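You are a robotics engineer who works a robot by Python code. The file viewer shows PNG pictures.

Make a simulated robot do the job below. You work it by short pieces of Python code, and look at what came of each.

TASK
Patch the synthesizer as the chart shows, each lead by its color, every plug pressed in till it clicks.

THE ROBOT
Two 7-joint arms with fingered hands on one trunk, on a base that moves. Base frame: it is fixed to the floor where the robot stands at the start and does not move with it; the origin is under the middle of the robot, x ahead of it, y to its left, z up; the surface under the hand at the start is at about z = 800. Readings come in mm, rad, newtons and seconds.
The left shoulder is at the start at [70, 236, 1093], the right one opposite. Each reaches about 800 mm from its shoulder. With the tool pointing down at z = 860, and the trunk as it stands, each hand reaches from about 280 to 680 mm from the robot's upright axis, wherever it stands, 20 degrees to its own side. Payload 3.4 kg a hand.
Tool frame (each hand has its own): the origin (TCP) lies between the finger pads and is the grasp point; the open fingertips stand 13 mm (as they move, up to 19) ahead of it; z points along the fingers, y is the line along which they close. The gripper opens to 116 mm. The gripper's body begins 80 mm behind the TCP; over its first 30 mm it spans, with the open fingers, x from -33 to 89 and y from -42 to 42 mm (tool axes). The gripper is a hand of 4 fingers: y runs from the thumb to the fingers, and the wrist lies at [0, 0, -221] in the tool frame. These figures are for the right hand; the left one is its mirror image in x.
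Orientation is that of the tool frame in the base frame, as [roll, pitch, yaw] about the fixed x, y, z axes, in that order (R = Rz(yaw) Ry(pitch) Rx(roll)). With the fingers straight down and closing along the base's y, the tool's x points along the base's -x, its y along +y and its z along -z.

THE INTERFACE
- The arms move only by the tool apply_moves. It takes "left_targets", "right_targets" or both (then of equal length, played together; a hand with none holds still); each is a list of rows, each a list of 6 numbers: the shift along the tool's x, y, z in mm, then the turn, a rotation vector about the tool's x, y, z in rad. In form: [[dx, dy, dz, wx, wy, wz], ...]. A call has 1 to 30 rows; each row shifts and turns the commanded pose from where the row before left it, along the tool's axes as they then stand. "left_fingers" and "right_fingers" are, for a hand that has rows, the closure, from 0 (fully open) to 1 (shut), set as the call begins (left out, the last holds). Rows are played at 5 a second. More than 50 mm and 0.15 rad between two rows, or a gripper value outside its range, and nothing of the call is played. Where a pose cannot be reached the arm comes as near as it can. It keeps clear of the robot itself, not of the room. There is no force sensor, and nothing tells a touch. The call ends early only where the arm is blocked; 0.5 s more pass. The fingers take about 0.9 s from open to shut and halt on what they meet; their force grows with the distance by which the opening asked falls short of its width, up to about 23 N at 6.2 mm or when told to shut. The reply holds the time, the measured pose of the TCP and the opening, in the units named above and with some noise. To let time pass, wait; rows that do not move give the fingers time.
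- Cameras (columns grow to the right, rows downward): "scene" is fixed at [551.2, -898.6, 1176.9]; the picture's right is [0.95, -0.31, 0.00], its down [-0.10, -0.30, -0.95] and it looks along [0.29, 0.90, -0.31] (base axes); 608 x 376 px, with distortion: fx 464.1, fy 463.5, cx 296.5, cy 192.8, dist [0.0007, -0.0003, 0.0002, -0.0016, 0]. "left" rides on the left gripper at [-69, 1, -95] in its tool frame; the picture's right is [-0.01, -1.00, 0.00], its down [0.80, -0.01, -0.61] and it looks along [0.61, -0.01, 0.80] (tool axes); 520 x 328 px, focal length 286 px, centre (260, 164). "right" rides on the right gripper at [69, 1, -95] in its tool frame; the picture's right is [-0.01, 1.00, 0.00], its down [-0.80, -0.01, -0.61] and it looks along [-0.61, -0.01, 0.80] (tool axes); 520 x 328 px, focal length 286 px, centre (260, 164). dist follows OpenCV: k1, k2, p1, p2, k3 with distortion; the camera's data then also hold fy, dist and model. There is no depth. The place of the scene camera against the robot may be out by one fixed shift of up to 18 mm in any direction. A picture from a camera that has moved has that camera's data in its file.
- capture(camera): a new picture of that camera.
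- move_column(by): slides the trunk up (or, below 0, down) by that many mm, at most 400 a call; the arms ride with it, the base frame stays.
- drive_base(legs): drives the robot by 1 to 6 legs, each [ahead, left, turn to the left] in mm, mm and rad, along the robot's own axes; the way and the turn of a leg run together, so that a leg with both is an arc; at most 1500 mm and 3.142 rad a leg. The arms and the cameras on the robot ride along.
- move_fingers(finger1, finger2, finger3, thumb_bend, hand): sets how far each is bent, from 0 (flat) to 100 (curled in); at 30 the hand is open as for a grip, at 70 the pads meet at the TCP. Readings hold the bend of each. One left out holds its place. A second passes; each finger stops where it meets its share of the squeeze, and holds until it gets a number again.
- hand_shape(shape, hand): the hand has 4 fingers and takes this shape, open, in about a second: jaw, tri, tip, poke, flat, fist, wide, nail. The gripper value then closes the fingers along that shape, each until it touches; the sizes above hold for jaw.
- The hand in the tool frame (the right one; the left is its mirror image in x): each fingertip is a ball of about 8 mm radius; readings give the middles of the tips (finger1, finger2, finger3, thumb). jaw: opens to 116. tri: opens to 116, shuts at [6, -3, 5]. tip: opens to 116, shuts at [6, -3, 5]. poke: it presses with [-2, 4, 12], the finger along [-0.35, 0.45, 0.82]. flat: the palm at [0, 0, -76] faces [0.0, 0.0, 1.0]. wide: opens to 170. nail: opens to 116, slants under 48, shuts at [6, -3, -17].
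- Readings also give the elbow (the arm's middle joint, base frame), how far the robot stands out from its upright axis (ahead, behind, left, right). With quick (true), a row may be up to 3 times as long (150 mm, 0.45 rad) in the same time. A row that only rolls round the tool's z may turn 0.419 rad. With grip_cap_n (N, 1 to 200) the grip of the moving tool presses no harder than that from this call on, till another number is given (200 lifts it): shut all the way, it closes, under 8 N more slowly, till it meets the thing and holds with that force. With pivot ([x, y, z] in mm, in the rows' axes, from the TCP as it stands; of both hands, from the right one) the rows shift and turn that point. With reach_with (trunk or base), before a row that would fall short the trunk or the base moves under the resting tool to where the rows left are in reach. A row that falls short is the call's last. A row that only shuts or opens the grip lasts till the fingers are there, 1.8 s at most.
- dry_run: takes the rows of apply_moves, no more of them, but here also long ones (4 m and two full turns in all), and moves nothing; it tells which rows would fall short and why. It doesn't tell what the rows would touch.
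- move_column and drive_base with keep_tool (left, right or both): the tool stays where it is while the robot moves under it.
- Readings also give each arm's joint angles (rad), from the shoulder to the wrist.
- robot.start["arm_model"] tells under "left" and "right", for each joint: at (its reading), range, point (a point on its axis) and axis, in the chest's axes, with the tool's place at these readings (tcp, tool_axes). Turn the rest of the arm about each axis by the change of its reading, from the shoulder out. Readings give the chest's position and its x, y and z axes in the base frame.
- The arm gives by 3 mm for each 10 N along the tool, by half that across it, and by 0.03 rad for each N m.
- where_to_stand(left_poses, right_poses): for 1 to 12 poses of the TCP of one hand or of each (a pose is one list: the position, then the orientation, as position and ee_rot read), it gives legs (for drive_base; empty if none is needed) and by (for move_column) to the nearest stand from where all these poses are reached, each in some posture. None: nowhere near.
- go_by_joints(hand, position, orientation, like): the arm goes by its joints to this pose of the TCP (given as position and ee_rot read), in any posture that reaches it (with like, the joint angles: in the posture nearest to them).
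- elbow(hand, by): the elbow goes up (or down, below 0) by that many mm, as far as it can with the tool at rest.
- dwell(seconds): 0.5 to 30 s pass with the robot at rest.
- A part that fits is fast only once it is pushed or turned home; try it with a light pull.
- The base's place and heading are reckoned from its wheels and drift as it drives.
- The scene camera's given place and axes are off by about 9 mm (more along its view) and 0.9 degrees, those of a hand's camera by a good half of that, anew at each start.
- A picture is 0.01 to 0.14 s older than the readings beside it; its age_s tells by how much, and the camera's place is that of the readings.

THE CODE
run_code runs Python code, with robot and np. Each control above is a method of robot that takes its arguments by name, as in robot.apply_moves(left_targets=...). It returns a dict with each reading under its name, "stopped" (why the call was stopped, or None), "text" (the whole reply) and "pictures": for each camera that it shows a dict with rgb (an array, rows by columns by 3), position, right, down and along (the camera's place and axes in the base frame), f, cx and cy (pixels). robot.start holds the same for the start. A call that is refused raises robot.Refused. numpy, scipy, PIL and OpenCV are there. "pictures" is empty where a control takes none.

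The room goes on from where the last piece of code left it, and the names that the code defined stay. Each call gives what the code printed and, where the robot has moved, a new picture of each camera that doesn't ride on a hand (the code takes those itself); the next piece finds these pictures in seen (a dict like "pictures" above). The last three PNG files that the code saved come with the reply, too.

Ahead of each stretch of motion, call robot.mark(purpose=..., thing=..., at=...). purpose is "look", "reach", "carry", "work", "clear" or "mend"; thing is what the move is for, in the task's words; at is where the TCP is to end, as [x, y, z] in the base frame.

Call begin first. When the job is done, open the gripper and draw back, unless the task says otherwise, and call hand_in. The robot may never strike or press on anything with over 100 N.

Request:
begin()

```text
The code runs in /workdir/runs/start0.
t: 0.0
left_position: [489.9, 150.6, 1003.5]
left_ee_rot: [-3.141, -0.001, 3.141]
left_finger_gap: 115.7
left_shape: jaw
left_bend: [30.0, 30.0, 30.0, 30.0]
left_fingertips: [[-18.5, 65.3, 4.9], [19.8, 65.9, 4.6], [18.9, -66.2, 4.8], [-18.6, -65.4, 5.3]]
left_joint angles: [1.534, 0.588, -1.11, 1.592, -1.597, 2.011, -0.579]
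left_elbow: [311.1, 365.0, 1096.9]
right_position: [366.6, -186.5, 982.7]
right_ee_rot: [3.139, 0.002, 3.141]
right_finger_gap: 115.9
right_shape: jaw
right_bend: [30.0, 30.0, 30.0, 30.0]
right_fingertips: [[18.7, 66.1, 5.7], [-18.8, 66.2, 5.7], [-18.5, -66.0, 4.9], [19.0, -66.2, 6.1]]
right_joint angles: [1.358, 0.916, -0.948, 2.187, -1.412, 2.011, 2.838]
right_elbow: [254.7, -441.1, 1070.8]
trunk travel left (down, up): [-600.0, 340.0]
robot x, y, heading: [-2.2, -1.5, 0.002]
stands out: [585.0, 263.0, 441.0, 511.0]
chest position: [3.0, -0.1, 1092.5]
chest axes: [[1.0, 0.0, -0.0028], [0.0, 1.0, 0.0003], [0.0028, -0.0003, 1.0]]
at 0 s; pictures: scene
```

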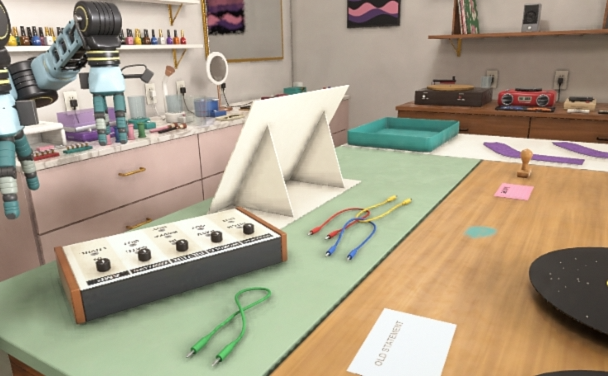

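```python
from PIL import Image
import cv2, json
print({k:v for k,v in robot.start.items() if k not in('pictures','text')})
def save(p,name,s=2):
    im=Image.fromarray(p['rgb']); im=im.resize((im.width*s,im.height*s),Image.LANCZOS); im.save(name)
P={}
for c in ['scene','left','right']:
    r=robot.capture(camera=c)
    p=r['pictures'][c]; P[c]=p
    print(c,{k:v for k,v in p.items() if k!='rgb'})
    save(p,c+'.png',3 if c=='scene' else 2)
```

```text
{'stopped': None, 't': 0.0, 'left_position': [489.9, 150.6, 1003.5], 'left_ee_rot': [-3.141, -0.001, 3.141], 'left_finger_gap': 115.7, 'left_shape': 'jaw', 'left_bend': [30.0, 30.0, 30.0, 30.0], 'left_fingertips': [[-18.5, 65.3, 4.9], [19.8, 65.9, 4.6], [18.9, -66.2, 4.8], [-18.6, -65.4, 5.3]], 'left_joint angles': [1.534, 0.588, -1.11, 1.592, -1.597, 2.011, -0.579], 'left_elbow': [311.1, 365.0, 1096.9], 'right_position': [366.6, -186.5, 982.7], 'right_ee_rot': [3.139, 0.002, 3.141], 'right_finger_gap': 115.9, 'right_shape': 'jaw', 'right_bend': [30.0, 30.0, 30.0, 30.0], 'right_fingertips': [[18.7, 66.1, 5.7], [-18.8, 66.2, 5.7], [-18.5, -66.0, 4.9], [19.0, -66.2, 6.1]], 'right_joint angles': [1.358, 0.916, -0.948, 2.187, -1.412, 2.011, 2.838], 'right_elbow': [254.7, -441.1, 1070.8], 'trunk travel left (down, up)': [-600.0, 340.0], 'robot x, y, heading': [-2.2, -1.5, 0.002], 'stands out': [585.0, 263.0, 441.0, 511.0], 'chest position': [3.0, -0.1, 1092.5], 'chest axes': [[1.0, 0.0, -0.0028], [0.0, 1.0, 0.0003], [0.0028, -0.0003, 1.0]], 'arm_model': {'left': {'at': [1.53432, 0.58765, -1.11073, 1.59157, -1.59628, 2.0101, -0.5798], 'range': [[-1.15192, 2.96706], [-0.40143, 2.56563], [-2.56563, 2.56563], [0.03491, 2.51327], [-2.86234, 2.86234], [-2.00713, 2.00713], [-3.00197, 3.00197]], 'point': [[66.9, 169.5, 0.2], [66.9, 236.4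, 0.2], [135.1, 281.9, -2.1], [309.1, 366.6, 4.8], [381.2, 308.5, 45.8], [483.1, 152.3, 134.0], [483.4, 152.3, 79.0]], 'axis': [[0.0, -1.0, 0.0003], [0.0336, 0.0003, 0.9994], [-0.8318, -0.5543, 0.0281], [0.2159, -0.3698, -0.9037], [-0.4939, 0.757, -0.4278], [0.8365, 0.5479, 0.0038], [-0.0047, 0.0003, 1.0]], 'slides': [False, False, False, False, False, False, False], 'tcp': [484.1, 152.3, -87.4], 'tool_axes': [[-1.0, 0.0, -0.0047], [0.0, 1.0, -0.0003], [0.0047, -0.0003, -1.0]]}, 'right': {'at': [1.35856, 0.9156, -0.94806, 2.18707, -1.4111, 2.0101, 2.83773], 'range': [[-1.15192, 2.96706], [-0.40143, 2.56563], [-2.56563, 2.56563], [0.03491, 2.51327], [-2.86234, 2.86234], [-2.00713, 2.00713], [-3.00197, 3.00197]], 'point': [[66.9, -168.9, 0.3], [66.9, -235.8, 0.3], [115.8, -300.9, -10.0], [251.4, -438.5, -21.7], [303.9, -365.1, 24.2], [359.3, -187.1, 112.8], [359.7, -187.0, 57.8]], 'axis': [[0.0, -1.0, 0.0003], [-0.2079, -0.0003, -0.9782], [0.5959, -0.793, -0.1264], [-0.2835, -0.3551, 0.8908], [0.2686, 0.8623, 0.4292], [-0.9539, 0.2999, -0.0056], [0.0066, 0.0024, -1.0]], 'slides': [False, False, False, False, False, False, False], 'tcp': [360.8, -186.6, -108.6], 'tool_axes': [[-1.0, 0.0007, -0.0066], [0.0007, 1.0, 0.0025], [0.0066, 0.0024, -1.0]]}}}
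scene {'position': array([ 551.2, -898.6, 1176.9]), 'right': array([ 0.9508, -0.3098,  0.    ]), 'down': array([-0.0975, -0.2992, -0.9492]), 'along': array([ 0.2941,  0.9025, -0.3146]), 'f': 464.1, 'cx': 296.5, 'cy': 192.8, 'fy': 463.5, 'dist': array([ 0.0007, -0.0003,  0.0002, -0.0016,  0.    ]), 'model': 'radial', 'age_s': 0.043}
left {'position': array([ 560. ,  151.7, 1098.3]), 'right': array([ 8.3e-03, -1.0e+00,  3.0e-04]), 'down': array([-0.7937, -0.0065,  0.6082]), 'along': array([-0.6081, -0.0053, -0.7938]), 'f': 285.6, 'cx': 260.0, 'cy': 164.0, 'age_s': 0.048}
right {'position': array([ 296.1, -185.7, 1076.2]), 'right': array([0.0098, 0.9999, 0.0033]), 'down': array([ 0.7938, -0.0098,  0.6081]), 'along': array([ 0.6081, -0.0034, -0.7939]), 'f': 285.6, 'cx': 260.0, 'cy': 164.0, 'age_s': 0.032}
at 0 s; pictures: scene.png, left.png, right.png
```

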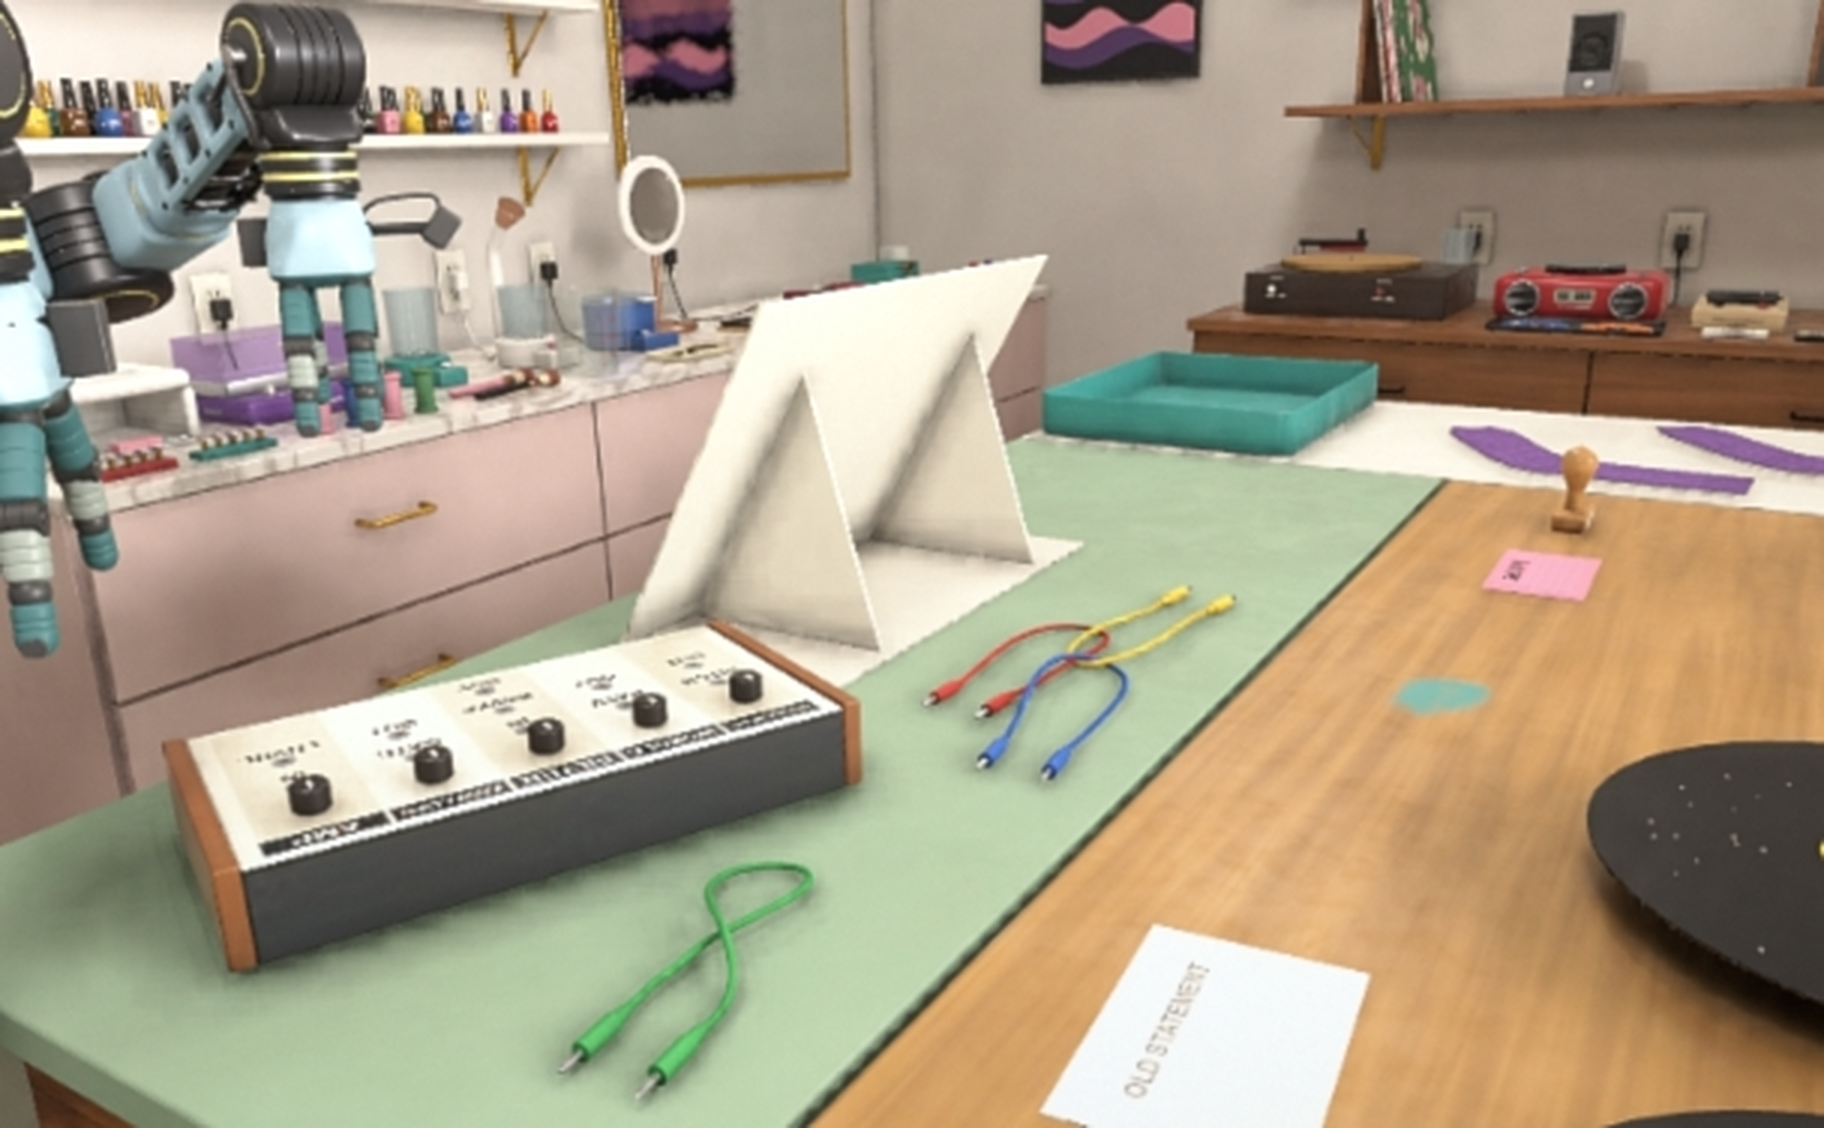

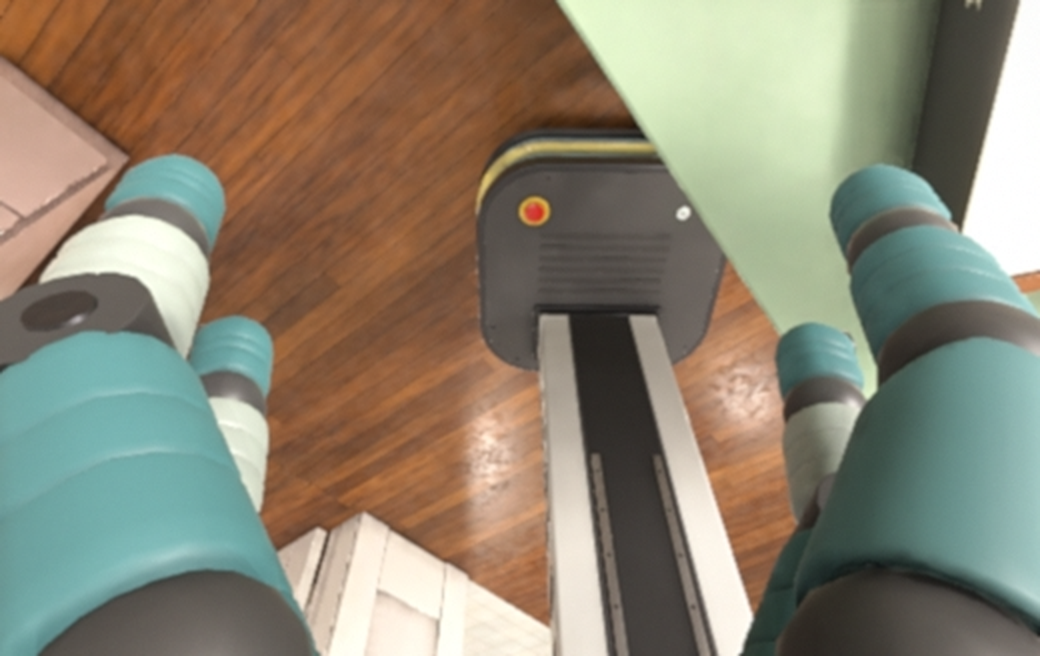

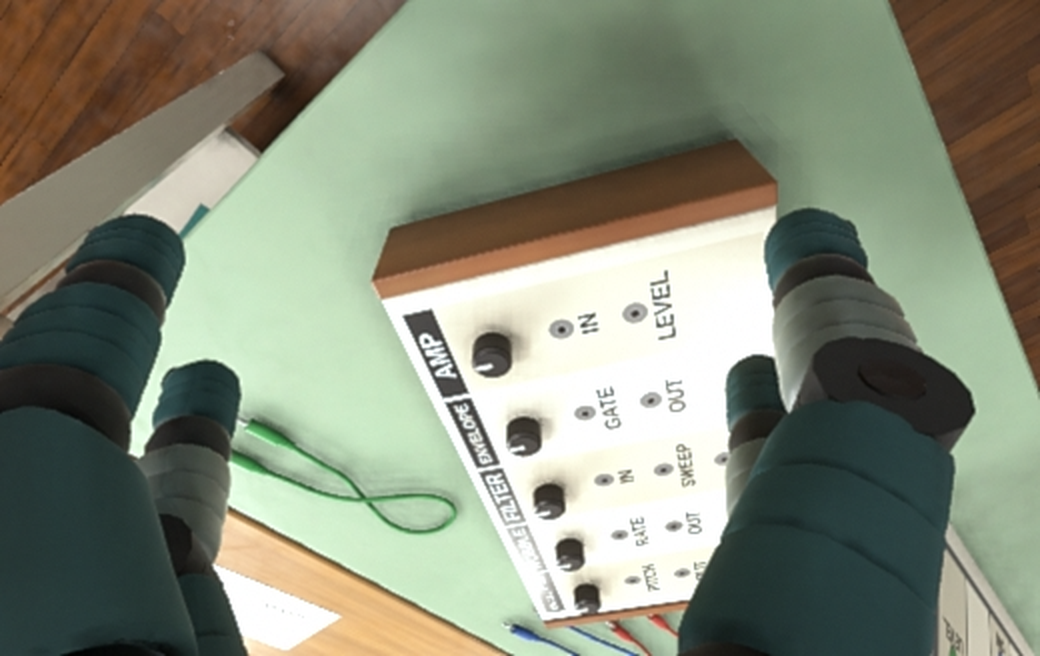

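```python
def ray(p,u,v):
    fy=p.get('fy',p['f'])
    d=np.array(p['along'])+np.array(p['right'])*(u-p['cx'])/p['f']+np.array(p['down'])*(v-p['cy'])/fy
    return np.array(p['position'],float),d/np.linalg.norm(d)
def onz(p,u,v,z):
    o,d=ray(p,u,v); return o+d*(z-o[2])/d[2]
def proj(p,X):
    X=np.array(X,float)-np.array(p['position']); z=X@np.array(p['along'])
    return np.array([p['cx']+p['f']*(X@np.array(p['right']))/z, p['cy']+p.get('fy',p['f'])*(X@np.array(p['down']))/z]).T
def tri(obs):
    A=np.zeros((3,3));b=np.zeros(3)
    for p,u,v in obs:
        o,d=ray(p,u,v);M=np.eye(3)-np.outer(d,d);A+=M;b+=M@o
    X=np.linalg.solve(A,b)
    return X,[np.round(proj(p,X)-[u,v],1) for p,u,v in obs]
np.set_printoptions(precision=1,suppress=True,linewidth=150)
S=P['scene'];R0=P['right']
def s3(u,v): return (u+.5)/3-.5,(v+.5)/3-.5
def s2(u,v): return (u+.5)/2-.5,(v+.5)/2-.5
for n,a,b in [('ampknob',(309,787),(490,355)),('envknob',(433,757),(522,437)),('filtknob',(546,728),(547,502)),('oscknob',(745,678),(586,598)),('level',(284,762),(635,313)),('corner',(213,873),(373,283)),('cornerbot',(231,970),(391,228))]:
    print(n,tri([(S,*s3(*a)),(R0,*s2(*b))]))
for n,a in dict(g1=(598,1035),g2=(680,1055),gloop=(790,865),r1=(945,692),r2=(1000,703),b1=(995,753),b2=(1057,761),y1=(1176,596),y2=(1220,605),ch1=(626,640),ch2=(882,652),ch3=(1082,543),tabL=(0,848),tab2=(630,597),tab3=(1030,437),tab4=(1445,480),tab5=(800,1127),tab6=(0,1015),tab7=(190,1127)).items():
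    print(n,onz(S,*s3(*a),803))
for n,a in dict(e1=(890,0),e2=(1040,400),e3=(410,0),e4=(180,245),g1=(268,435),g2=(245,462)).items():
    print(n,onz(R0,*s2(*a),800))
for n,a in dict(e1=(560,0),e2=(780,330)).items():
    print(n,onz(P['left'],*s2(*a),800))
```

```text
ampknob (array([ 472.3, -203.5,  859.4]), [array([ 2.4, -2.7]), array([-1.9, -4.8])])
envknob (array([ 531.4, -188. ,  860.2]), [array([ 1.7, -2.5]), array([-1.4, -3.9])])
filtknob (array([ 590.1, -172.9,  861.3]), [array([ 1., -2.]), array([-1. , -2.8])])
oscknob (array([ 707.5, -141.5,  862.3]), [array([ 0.4, -1. ]), array([-0.5, -1.4])])
level (array([ 455. , -133.3,  845.8]), [array([ 3.2, -3.6]), array([-2.9, -7.1])])
corner (array([ 435.2, -258. ,  848. ]), [array([ 4.5, -3.5]), array([-3.2, -7. ])])
cornerbot (array([ 435.1, -258.7,  795. ]), [array([ 4. , -2.9]), array([-2.5, -5.3])])
g1 [ 588.5 -378.9  803. ]
g2 [ 619.6 -403.2  803. ]
gloop [ 701.9 -265.1  803. ]
r1 [860.1 -71.3 803. ]
r2 [ 888.8 -100.6  803. ]
b1 [ 856.2 -171.8  803. ]
b2 [ 888.  -194.1  803. ]
y1 [1110.9   59.8  803. ]
y2 [1133.7   28.8  803. ]
ch1 [665.9  97.5 803. ]
ch2 [842.   13.9 803. ]
ch3 [1102.8  221.1  803. ]
tabL [ 301.3 -115.6  803. ]
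tab2 [682.8 196.6 803. ]
tab3 [1238.1  652.9  803. ]
tab4 [1581.2  314.4  803. ]
tab5 [ 656.5 -461.5  803. ]
tab6 [ 340.7 -283.4  803. ]
tab7 [ 430.3 -387.8  803. ]
e1 [334.3 -28.7 800. ]
e2 [572.9 163.9 800. ]
e3 [ 332.2 -231.9  800. ]
e4 [ 447.9 -372.4  800. ]
g1 [ 600.6 -366.8  800. ]
g2 [ 629.6 -392.   800. ]
e1 [520.6 133.3 800. ]
e2 [331.6 -21.4 800. ]
at 0 s; pictures: none, as the robot has not moved
```

```python
L0=P['left']
for z in [150,200,250,300,350]:
    print(z,[onz(L0,*s2(*a),z)[:2] for a in [(600,135),(478,230),(724,265),(535,368),(540,315),(657,315),(535,210)]])
print('cab',onz(L0,*s2(128,160),0),onz(L0,*s2(128,160),100),onz(L0,*s2(0,60),0),onz(L0,*s2(0,290),0))
print('white',[onz(L0,*s2(*a),z) for a in [(365,515),(465,575),(325,530)] for z in (0,400)])
ang=np.radians(39.0)
U=np.array([np.cos(ang),np.sin(ang),0]);N=np.array([np.sin(ang),-np.cos(ang),0])
def un(X): return np.array([X@U,X@N,X[2]])
def onplane(p,u,v,n,c):
    o,d=ray(p,u,v); return o+d*(c-o@n)/(d@n)
for n,a in dict(ch1=(626,640),ch2=(882,652),ch2b=(850,685),ch3=(1082,543),ch4=(1033,562),ch5=(703,615),tabL=(0,848),tab2=(630,597),tab3=(1030,437),tab4=(1445,480),tab5=(800,1127),tab6=(0,1015),tab7=(190,1127)).items():
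    print(n,un(onz(S,*s3(*a),797)))
for uu in [560,580,600]:
    X=onplane(S,*s3(762,303),U,uu); print(un(X), un(onplane(S,*s3(1047,255),N,X@N)))
for n,a in dict(e1=(890,0),e2=(1040,400),e3=(410,0),e4=(180,245),c1=(950,528),c2=(1040,645)).items():
    print(n,un(onz(R0,*s2(*a),800)))
# cabinet
for a in [(120,790),(610,600),(70,510),(595,403),(1040,290)]:
    print(a,[un(onz(S,*s3(*a),z)) for z in (750,850,900)])
print(un(onz(L0,*s2(128,160),0)),un(onz(L0,*s2(0,60),0)))
Image.fromarray(R0['rgb'][240:,430:]).resize((720,704),Image.LANCZOS).save('a.png')
```

```text
150 [array([239.3,  16.7]), array([ 62.1, 225.8]), array([  -9.1, -245.6]), array([-276.1,  112.4]), array([-131.2,  105.6]), array([-129.3, -134.8]), array([103.1, 121.5])]
200 [array([256.2,  23.9]), array([ 88.4, 221.9]), array([  20.9, -224.6]), array([-232. ,  114.5]), array([-94.8, 108. ]), array([ -92.9, -119.7]), array([127.2, 123.1])]
250 [array([273.2,  31. ]), array([114.6, 218. ]), array([  50.9, -203.7]), array([-187.9,  116.6]), array([-58.3, 110.5]), array([ -56.6, -104.6]), array([151.3, 124.6])]
300 [array([290.1,  38.1]), array([140.9, 214.1]), array([  80.9, -182.7]), array([-143.8,  118.6]), array([-21.9, 112.9]), array([-20.2, -89.5]), array([175.4, 126.2])]
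350 [array([307. ,  45.2]), array([167.1, 210.2]), array([ 110.9, -161.8]), array([-99.7, 120.7]), array([ 14.6, 115.3]), array([ 16.1, -74.4]), array([199.5, 127.8])]
cab [131.6 923.2   0. ] [170.6 852.9 100. ] [ 313.3 1076.1    0. ] [-179.4 1343.8    0. ]
white [array([-1044.2,   640.3,     0. ]), array([-459.9,  462.3,  400. ]), array([-1406.6,   335.8,     0. ]), array([-690.3,  268.7,  400. ]), array([-1129. ,   786.1,     0. ]), array([-513.9,  555.1,  400. ])]
ch1 [590.4 332.1 797. ]
ch2 [676.  510.6 797. ]
ch2b [610.2 526.8 797. ]
ch3 [1014.3  513.8  797. ]
ch4 [936.5 502.4 797. ]
ch5 [666.  344.7 797. ]
tabL [166.2 267.1 797. ]
tab2 [667.1 264.6 797. ]
tab3 [1397.3  259.3  797. ]
tab4 [1451.8  746.   797. ]
tab5 [225.5 767.4 797. ]
tab6 [ 90.  424.8 797. ]
tab7 [ 94.  564.5 797. ]
[ 560.   497.4 1067. ] [ 953.2  497.4 1066.4]
[ 580.   481.6 1063.9] [ 984.5  481.6 1063.2]
[ 600.   465.9 1060.7] [1015.8  465.9 1060.1]
e1 [241.8 232.7 800. ]
e2 [548.4 233.2 800. ]
e3 [112.3 389.3 800. ]
e4 [113.7 571.3 800. ]
c1 [667.8 322.5 800. ]
c2 [957.8 309.5 800. ]
(120, 790) [array([287.1, 156. , 750. ]), array([187.7, 364.3, 850. ]), array([138. , 468.5, 900. ])]
(610, 600) [array([750. , 158.3, 750. ]), array([542.2, 366.1, 850. ]), array([438.3, 470. , 900. ])]
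(70, 510) [array([ 644.3, -583.2,  750. ]), array([ 461.2, -201.7,  850. ]), array([369.7, -11. , 900. ])]
(595, 403) [array([1433.8, -529.1,  750. ]), array([1065.8, -160.3,  850. ]), array([881.8,  24.1, 900. ])]
(1040, 290) [array([3181.5, -639.1,  750. ]), array([2404.1, -244.6,  850. ]), array([2015.4,  -47.3,  900. ])]
[ 683.3 -634.6    0. ] [ 920.7 -639.1    0. ]
at 0 s; pictures: a.png
```

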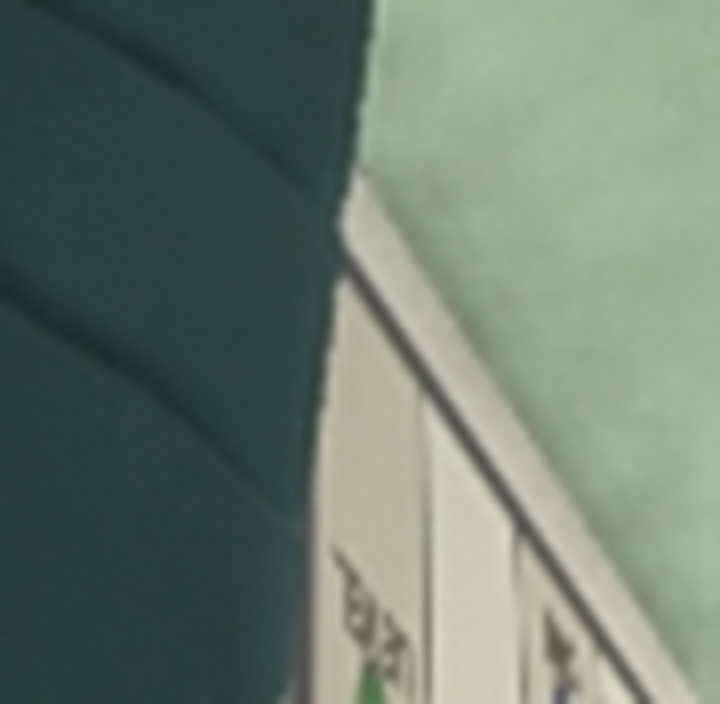

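```python
from scipy.spatial.transform import Rotation as Rot
from scipy.optimize import least_squares
AM=robot.start['arm_model']
def fk(hand,q,full=False):
    m=AM[hand];R=np.eye(3);t=np.zeros(3);pts=[]
    for i in range(7):
        p=np.array(m['point'][i]);a=np.array(m['axis'][i]);a=a/np.linalg.norm(a)
        pts.append(R@p+t)
        Ri=Rot.from_rotvec(a*(q[i]-m['at'][i])).as_matrix()
        t=t+R@(p-Ri@p);R=R@Ri
    X=R@np.array(m['tcp'])+t;T=R@np.array(m['tool_axes']).T
    return (X,T,np.array(pts)) if full else (X,T)
print(fk('left',[0,0,0,0,0,0,0],True));print(fk('right',[0,0,0,0,0,0,0],True))
r=robot.dry_run(left_targets=[[100,0,-50,0,0,2.0]]);print(r['text']);print(r.keys())
r=robot.dry_run(left_targets=[[-500,0,-50,0,0,-2.0]]);print(r['text'])
for n,a,b in [('g1',(632,1008),(560,1073)),('g2',(708,1025),(638,1100)),('r1',(962,682),(922,705)),('r2',(1020,694),(975,718)),('b1',(1008,738),(978,768)),('b2',(1069,746),(1042,779)),('y1',(1160,603),(1192,589)),('y2',(1204,612),(1237,597))]:
    A=un(onz(S,*s3(*a),802));B=un(onz(S,*s3(*b),802));print(n,A,B,np.linalg.norm(A-B),np.degrees(np.arctan2((B-A)[1],(B-A)[0])))
Image.fromarray(S['rgb'][180:275,295:425]).resize((1300,950),Image.BICUBIC).save('a.png')
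Image.fromarray(S['rgb'][270:376,0:290]).resize((1450,530),Image.BICUBIC).save('b.png')
```

```text
(array([  69.5,  236.2, -798.2]), array([[ 0.,  1.,  0.],
       [ 1., -0., -0.],
       [-0.,  0., -1.]]), array([[  66.9,  169.5,    0.2],
       [  66.9,  236.4,    0.2],
       [  67.2,  236.4,  -81.8],
       [  96.5,  236.3, -273.2],
       [  68.1,  236.3, -370.5],
       [  68.8,  236.2, -576.8],
       [  68.9,  236.2, -631.8]]))
(array([  69.2, -236. , -798.1]), array([[-0.,  1.,  0.],
       [ 1.,  0., -0.],
       [-0.,  0., -1.]]), array([[  66.9, -168.9,    0.3],
       [  66.9, -235.8,    0.3],
       [  67.2, -235.9,  -81.8],
       [  96.4, -235.9, -273.1],
       [  68. , -235.9, -370.3],
       [  68.6, -236. , -576.7],
       [  68.7, -236. , -631.7]]))
every row is in reach
left fingertips at the last pose, as now bent (base frame): [[441.0, 107.0, 1049.0], [457.0, 142.0, 1049.0], [337.0, 197.0, 1049.0], [321.0, 162.0, 1049.0]]
dict_keys(['stopped', 'text', 'every row is in reach', 'left fingertips at the last pose, as now bent (base frame)', 'pictures'])
left hand would fall short: row 1 (row 1: the arm is stretched; short by 365.0 mm and 1.449 rad; no clear posture reaches the last pose from here; it does with the base 450.0 mm ahead and 0.0 to the left; with reach_with the robot looks for a place from which the rows are in reach)
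left fingertips at the last pose, as now bent (base frame): [[921.0, 142.0, 1049.0], [937.0, 107.0, 1049.0], [1057.0, 162.0, 1049.0], [1041.0, 197.0, 1049.0]]
g1 [242.1 662.8 802. ] [192.9 668.5 802. ] 49.43895303953192 173.4057910938743
g2 [251. 699. 802.] [198. 707. 802.] 53.53502355689737 171.38937738946473
r1 [647.4 596.3 802. ] [598. 594. 802.] 49.549041441736804 -177.3176128792857
r2 [650.5 640.4 802. ] [598.7 634.5 802. ] 52.15624343576144 -173.4665396219857
b1 [583.  667.6 802. ] [535.  672.9 802. ] 48.28388549229831 173.72515766988644
b2 [593.4 705.4 802. ] [542.9 712.3 802. ] 50.941719974610216 172.30182473187966
y1 [880.1 647.4 802. ] [928.1 656.  802. ] 48.74419621182212 10.236398074045166
y2 [878.8 685.4 802. ] [928.7 694.8 802. ] 50.79977367469004 10.695431322933537
at 0 s; pictures: scene, a.png, b.png
```

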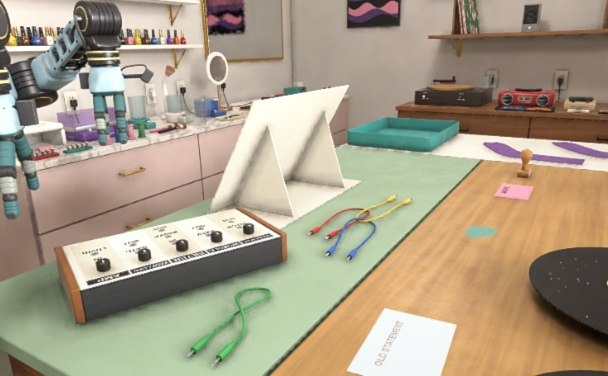

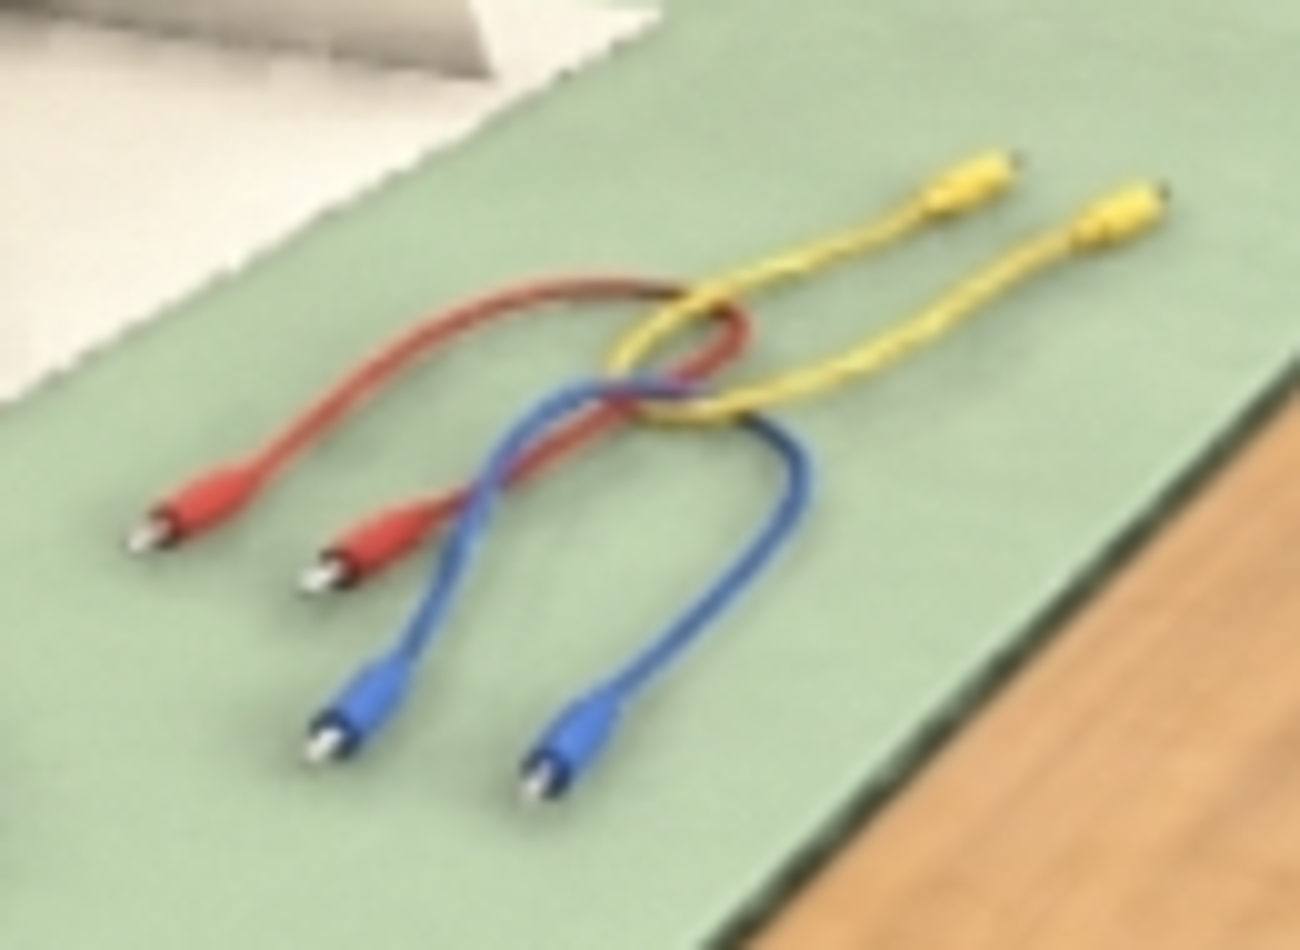

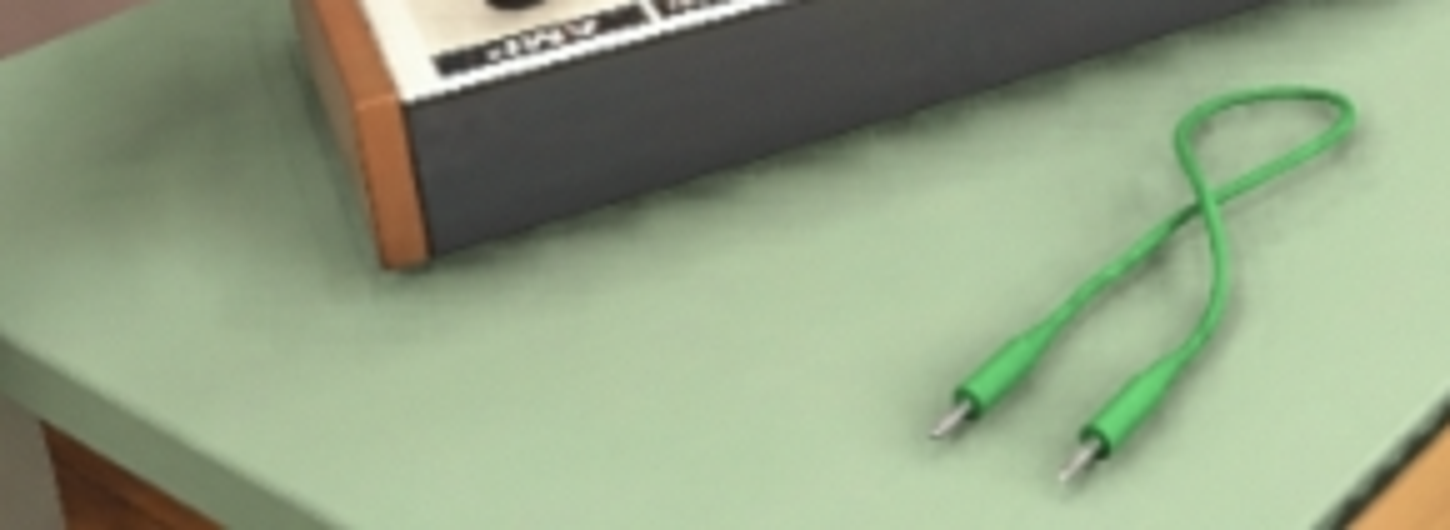

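```python
from scipy.spatial.transform import Slerp, RotationSpline
from scipy.interpolate import CubicSpline, PchipInterpolator
Z=np.array([0,0,1.])
ST={'last':robot.start}
def W(u,n,z): return u*U+n*N+z*Z
def hd(phi): 
    a=np.radians(phi); return np.cos(a)*N+np.sin(a)*U
def pose(hand,r=None):
    r=r or ST['last']; return np.array(r[hand+'_position'],float),Rot.from_euler('xyz',r[hand+'_ee_rot']).as_matrix()
def frame(hand,z,cam):
    z=z/np.linalg.norm(z); c=cam-z*(cam@z); c/=np.linalg.norm(c)
    x=c if hand=='right' else -c
    return np.column_stack([x,np.cross(z,x),z])
def path(p0,R0_,wps,step=35,rstep=0.12,ease=True):
    Ps=[p0]+[np.array(w[0],float) for w in wps];Rs=[R0_]+[w[1] for w in wps]
    s=[0]
    for i in range(1,len(Ps)):
        s.append(s[-1]+max(np.linalg.norm(Ps[i]-Ps[i-1])/step,Rot.from_matrix(Rs[i-1].T@Rs[i]).magnitude()/rstep,1e-3))
    s=np.array(s)
    fp=PchipInterpolator(s,np.array(Ps)); fr=Slerp(s,Rot.from_matrix(np.array(Rs)))
    n=max(1,int(np.ceil(s[-1]))+(1 if ease and s[-1]>2 else 0))
    while True:
        w=np.ones(n)
        if ease and n>3: w[0]=w[-1]=0.5
        t=np.minimum(np.cumsum(w)/w.sum()*s[-1],s[-1])
        out=[(fp(x),fr(x).as_matrix()) for x in t]
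        rows=torows(p0,R0_,out); a=np.array(rows)
        if np.linalg.norm(a[:,:3],axis=1).max()<49 and np.linalg.norm(a[:,3:],axis=1).max()<0.148: return out
        n+=1
def torows(p,R,out):
    rows=[]
    for q,Q in out:
        rows.append([float(v) for v in list(R.T@(q-p))+list(Rot.from_matrix(R.T@Q).as_rotvec())]); p,R=q,Q
    return rows
def brief(r,hands=('left','right')):
    print('t',r.get('t'),'stopped',r['stopped'],'base',r.get('robot x, y, heading'),'chest',r.get('chest position'))
    for h in hands:
        p,R=pose(h,r)
        print(h,'p',p,'un',un(p),'gap',r[h+'_finger_gap'],'q',r[h+'_joint angles'],'elb un',un(np.array(r[h+'_elbow'])))
def do(f,**k):
    r=f(**k); ST['last']=r; return r
def go(hand,wps,fing=None,dry=False,step=35,rstep=0.12,start=None,ease=True,**k):
    p,R=start or pose(hand)
    out=path(p,R,wps,step,rstep,ease); rows=torows(p,R,out)
    if dry:
        print(len(rows),'rows',robot.dry_run(**{hand+'_targets':rows[:30]})['text']); return out
    for i in range(0,len(rows),30):
        a={hand+'_targets':rows[i:i+30]}
        if fing is not None: a[hand+'_fingers']=fing
        r=do(robot.apply_moves,**a,**k)
        if r['stopped']: print(r['text']);break
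    p1,R1=pose(hand)
    brief(r,(hand,)); print(' err',p1-out[-1][0],np.degrees(Rot.from_matrix(R1@out[-1][1].T).as_rotvec()))
    return r
PIC={}
def cap(c,name=None,s=2):
    r=robot.capture(camera=c);p=r['pictures'][c];p['r']={k:v for k,v in r.items() if k!='pictures'}
    if 'left_position' in r: ST['last']=r
    if name: PIC[name]=p; save(p,name+'.png',s)
    return p
RL=frame('left',hd(24)*np.cos(0.15)-Z*np.sin(0.15),Z); pL=W(630,90,1100)
out=go('left',[(pL,RL)],dry=True)
print(pL+RL@np.array([-19,66,5]))
print(robot.capture(camera='left').keys())
```

```text
14 rows every row is in reach
left fingertips at the last pose, as now bent (base frame): [[582.0, 383.0, 1118.0], [577.0, 386.0, 1081.0], [517.0, 268.0, 1081.0], [522.0, 266.0, 1118.0]]
[ 583.1  381.8 1118. ]
dict_keys(['stopped', 'text', 'taken', 'pictures'])
at 0 s; pictures: scene
```

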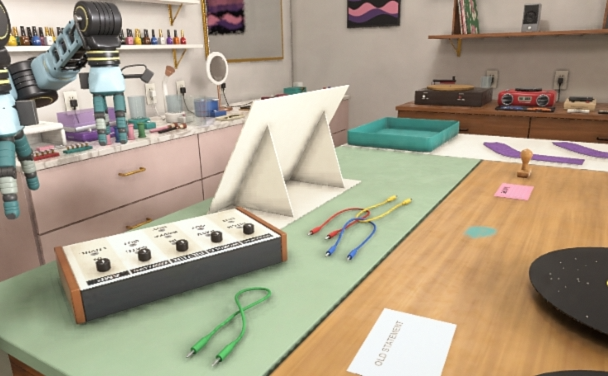

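```python
robot.mark(purpose='look',thing='the chart',at=[float(v) for v in pL])
r=go('left',[(pL,RL)])
p=cap('left','chart',3)
print({k:v for k,v in p.items() if k!='rgb'})
```

```text
t 3.5 stopped None base [-2.2, -1.5, 0.002] chest [2.6, 0.4, 1094.9]
left p [ 545.9  328.2 1100.4] un [ 630.8   88.5 1100.4] gap 115.7 q [1.312, 1.73, -1.208, 2.087, -1.049, 0.248, -2.004] elb un [ 364.5 -363.9 1110.6]
 err [-0.3  1.7  0.4] [-0.2  0.3 -0. ]
{'position': array([ 473.8,  367.1, 1183.7]), 'right': array([-0.5, -0.9,  0. ]), 'down': array([-0.6,  0.3, -0.7]), 'along': array([ 0.6, -0.3, -0.7]), 'f': 285.6, 'cx': 260.0, 'cy': 164.0, 'age_s': 0.029, 'r': {'stopped': None, 'text': 'taken', 'taken': ''}}
at 4 s; pictures: scene, chart.png
```

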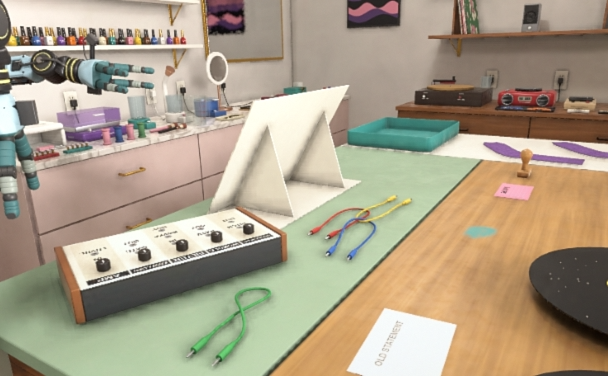

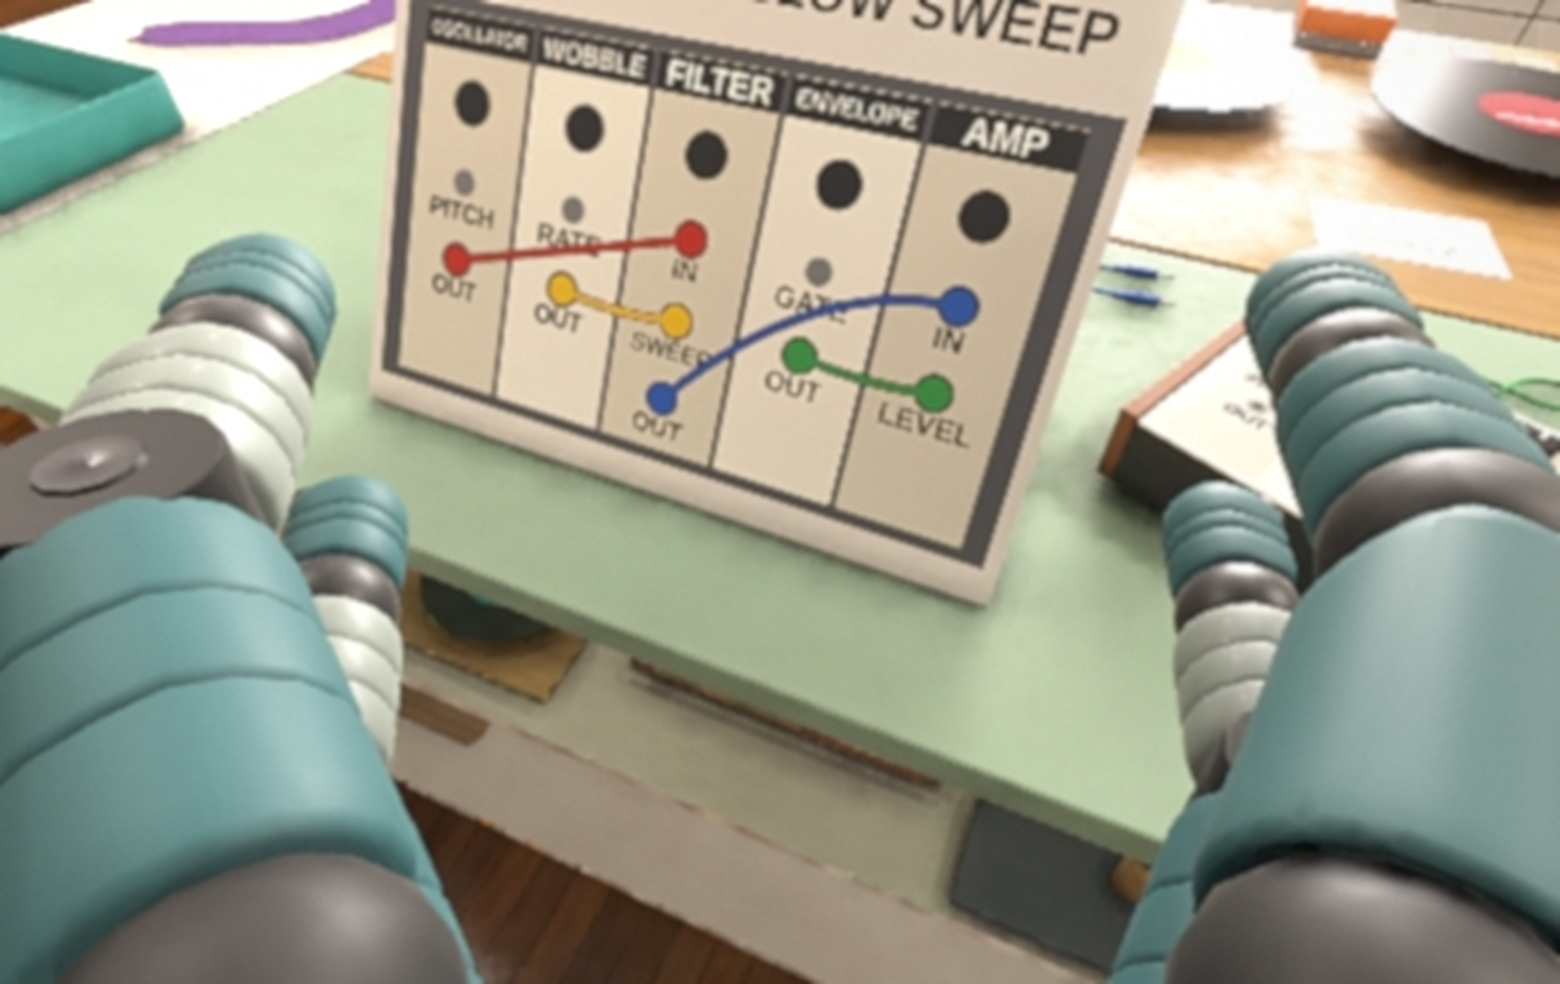

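```python
C=PIC['chart']
for z in [100,150,200,250,300]:
    print(z,[un(onz(C,*s3(*a),z)) for a in [(400,780),(810,984),(490,720),(1050,965)]])
print('edge',[un(onz(C,*s3(*a),800)) for a in [(410,545),(1160,845),(0,385)]])
print('chartbot',[un(onz(C,*s3(*a),800)) for a in [(370,400),(987,607)]])
for n,a,b in [('b1tip',(1175,303),(978,768)),('b2tip',(1175,275),(1042,779)),('synthFL',(1120,412),(705,624)),('chartBR',(987,607),(622,645))]:
    X,e=tri([(C,*s3(*a)),(S,*s3(*b))]);print(n,un(X),e)
for a in [(1185,0),(1130,170),(1060,385)]:
    print(un(onplane(C,*s3(*a),U,600)),un(onplane(C,*s3(*a),U,610)))
for a in [(400,0),(385,200)]:
    print(un(onplane(C,*s3(*a),U,1010)))
print(un(onz(C,*s3(1175,303),805)),un(onz(C,*s3(1175,275),805)),un(onz(C,*s3(1100,470),800)))
for n,a in dict(ampin=(562,329),level=(635,313),gate=(585,413),envout=(651,400),fin=(604,480),sweep=(663,469),fout=(722,459),rate=(619,535),wout=(674,526),pitch=(633,580),oout=(683,573)).items():
    print(n,un(onz(R0,*s2(*a),850)))
```

```text
100 [array([1254.1,  283.7,  100. ]), array([667.2, 283.7, 100. ]), array([1201. ,  404.3,  100. ]), array([422.4, 415.5, 100. ])]
150 [array([1223.9,  271.2,  150. ]), array([664. , 271.2, 150. ]), array([1173.3,  386.3,  150. ]), array([430.5, 397. , 150. ])]
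200 [array([1193.7,  258.7,  200. ]), array([660.9, 258.7, 200. ]), array([1145.5,  368.2,  200. ]), array([438.7, 378.4, 200. ])]
250 [array([1163.5,  246.2,  250. ]), array([657.8, 246.2, 250. ]), array([1117.7,  350.2,  250. ]), array([446.8, 359.8, 250. ])]
300 [array([1133.2,  233.7,  300. ]), array([654.6, 233.7, 300. ]), array([1090. ,  332.1,  300. ]), array([455. , 341.2, 300. ])]
edge [array([924.9, 224.5, 800. ]), array([501.6, 224.9, 800. ]), array([1280.9,  221.3,  800. ])]
chartbot [array([1038.8,  316.5,  800. ]), array([606. , 321.8, 800. ])]
b1tip [543.  671.5 801.6] [array([0.6, 1.6]), array([ 1.5, -1.6])]
b2tip [548.2 712.4 803. ] [array([0.5, 1.4]), array([ 1.4, -1.6])]
synthFL [562.5 447.1 848.5] [array([2.5, 5. ]), array([ 3.7, -3.1])]
chartBR [601.6 323.9 790.9] [array([1.8, 3.1]), array([ 2.3, -1.4])]
[ 600.    66.8 1169.8] [610.  772.3 987.3]
[ 600.    63.7 1161.9] [610.  728.3 876.8]
[ 600.    57.5 1151. ] [610.  640.3 723.5]
[1010.   413.8 1027.3]
[1010.   359.2  933.1]
[545.6 672.  805. ] [550.3 715.1 805. ] [567.2 459.3 800. ]
ampin [260.8 424.7 850. ]
level [275.7 391.3 850. ]
gate [316.7 450.7 850. ]
envout [331.7 416.7 850. ]
fin [372.9 476.4 850. ]
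sweep [387.3 442.4 850. ]
fout [402. 410. 850.]
rate [429.2 502.5 850. ]
wout [444.3 467.9 850. ]
pitch [485.5 527.3 850. ]
oout [501.  493.3 850. ]
at 4 s; pictures: none, as the robot has not moved
```

```python
for a in [(255,53),(285,75),(0,205),(0,315),(225,128),(262,152)]:
    print(a,[un(onz(R0,*s2(*a),z)) for z in (0,100,200,300,400)])
im=R0['rgb'][0:170,0:170].astype(float);Image.fromarray((255*(im/255)**0.7).astype('uint8')).resize((1020,1020),Image.BICUBIC).save('a.png')
im=C['rgb'][170:,120:400].astype(float);Image.fromarray((255*(im/255)**0.8).astype('uint8')).resize((1400,790),Image.BICUBIC).save('b.png')
im=L0['rgb'][40:200,220:380].astype(float);Image.fromarray((255*(im/255)**0.7).astype('uint8')).resize((960,960),Image.BICUBIC).save('c.png')
```

```text
(255, 53) [array([ -5.5, 824. ,   0. ]), array([  5.5, 778.1, 100. ]), array([ 16.6, 732.3, 200. ]), array([ 27.6, 686.4, 300. ]), array([ 38.6, 640.6, 400. ])]
(285, 75) [array([ 49.4, 813.7,   0. ]), array([ 55.3, 768.8, 100. ]), array([ 61.3, 723.9, 200. ]), array([ 67.2, 679.1, 300. ]), array([ 73.1, 634.2, 400. ])]
(0, 205) [array([-167.2, 1464.5,    0. ]), array([-141.2, 1359.2,  100. ]), array([-115.1, 1253.8,  200. ]), array([ -89. , 1148.5,  300. ]), array([ -63. , 1043.1,  400. ])]
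(0, 315) [array([ -51.7, 1757.8,    0. ]), array([ -36.4, 1625.2,  100. ]), array([ -21. , 1492.6,  200. ]), array([  -5.7, 1360. ,  300. ]), array([   9.6, 1227.4,  400. ])]
(225, 128) [array([ 35. , 977.1,   0. ]), array([ 42.2, 917. , 100. ]), array([ 49.5, 857. , 200. ]), array([ 56.8, 796.9, 300. ]), array([ 64.1, 736.8, 400. ])]
(262, 152) [array([106.1, 962.7,   0. ]), array([106.8, 904. , 100. ]), array([107.5, 845.3, 200. ]), array([108.1, 786.5, 300. ]), array([108.8, 727.8, 400. ])]
at 4 s; pictures: a.png, b.png, c.png
```

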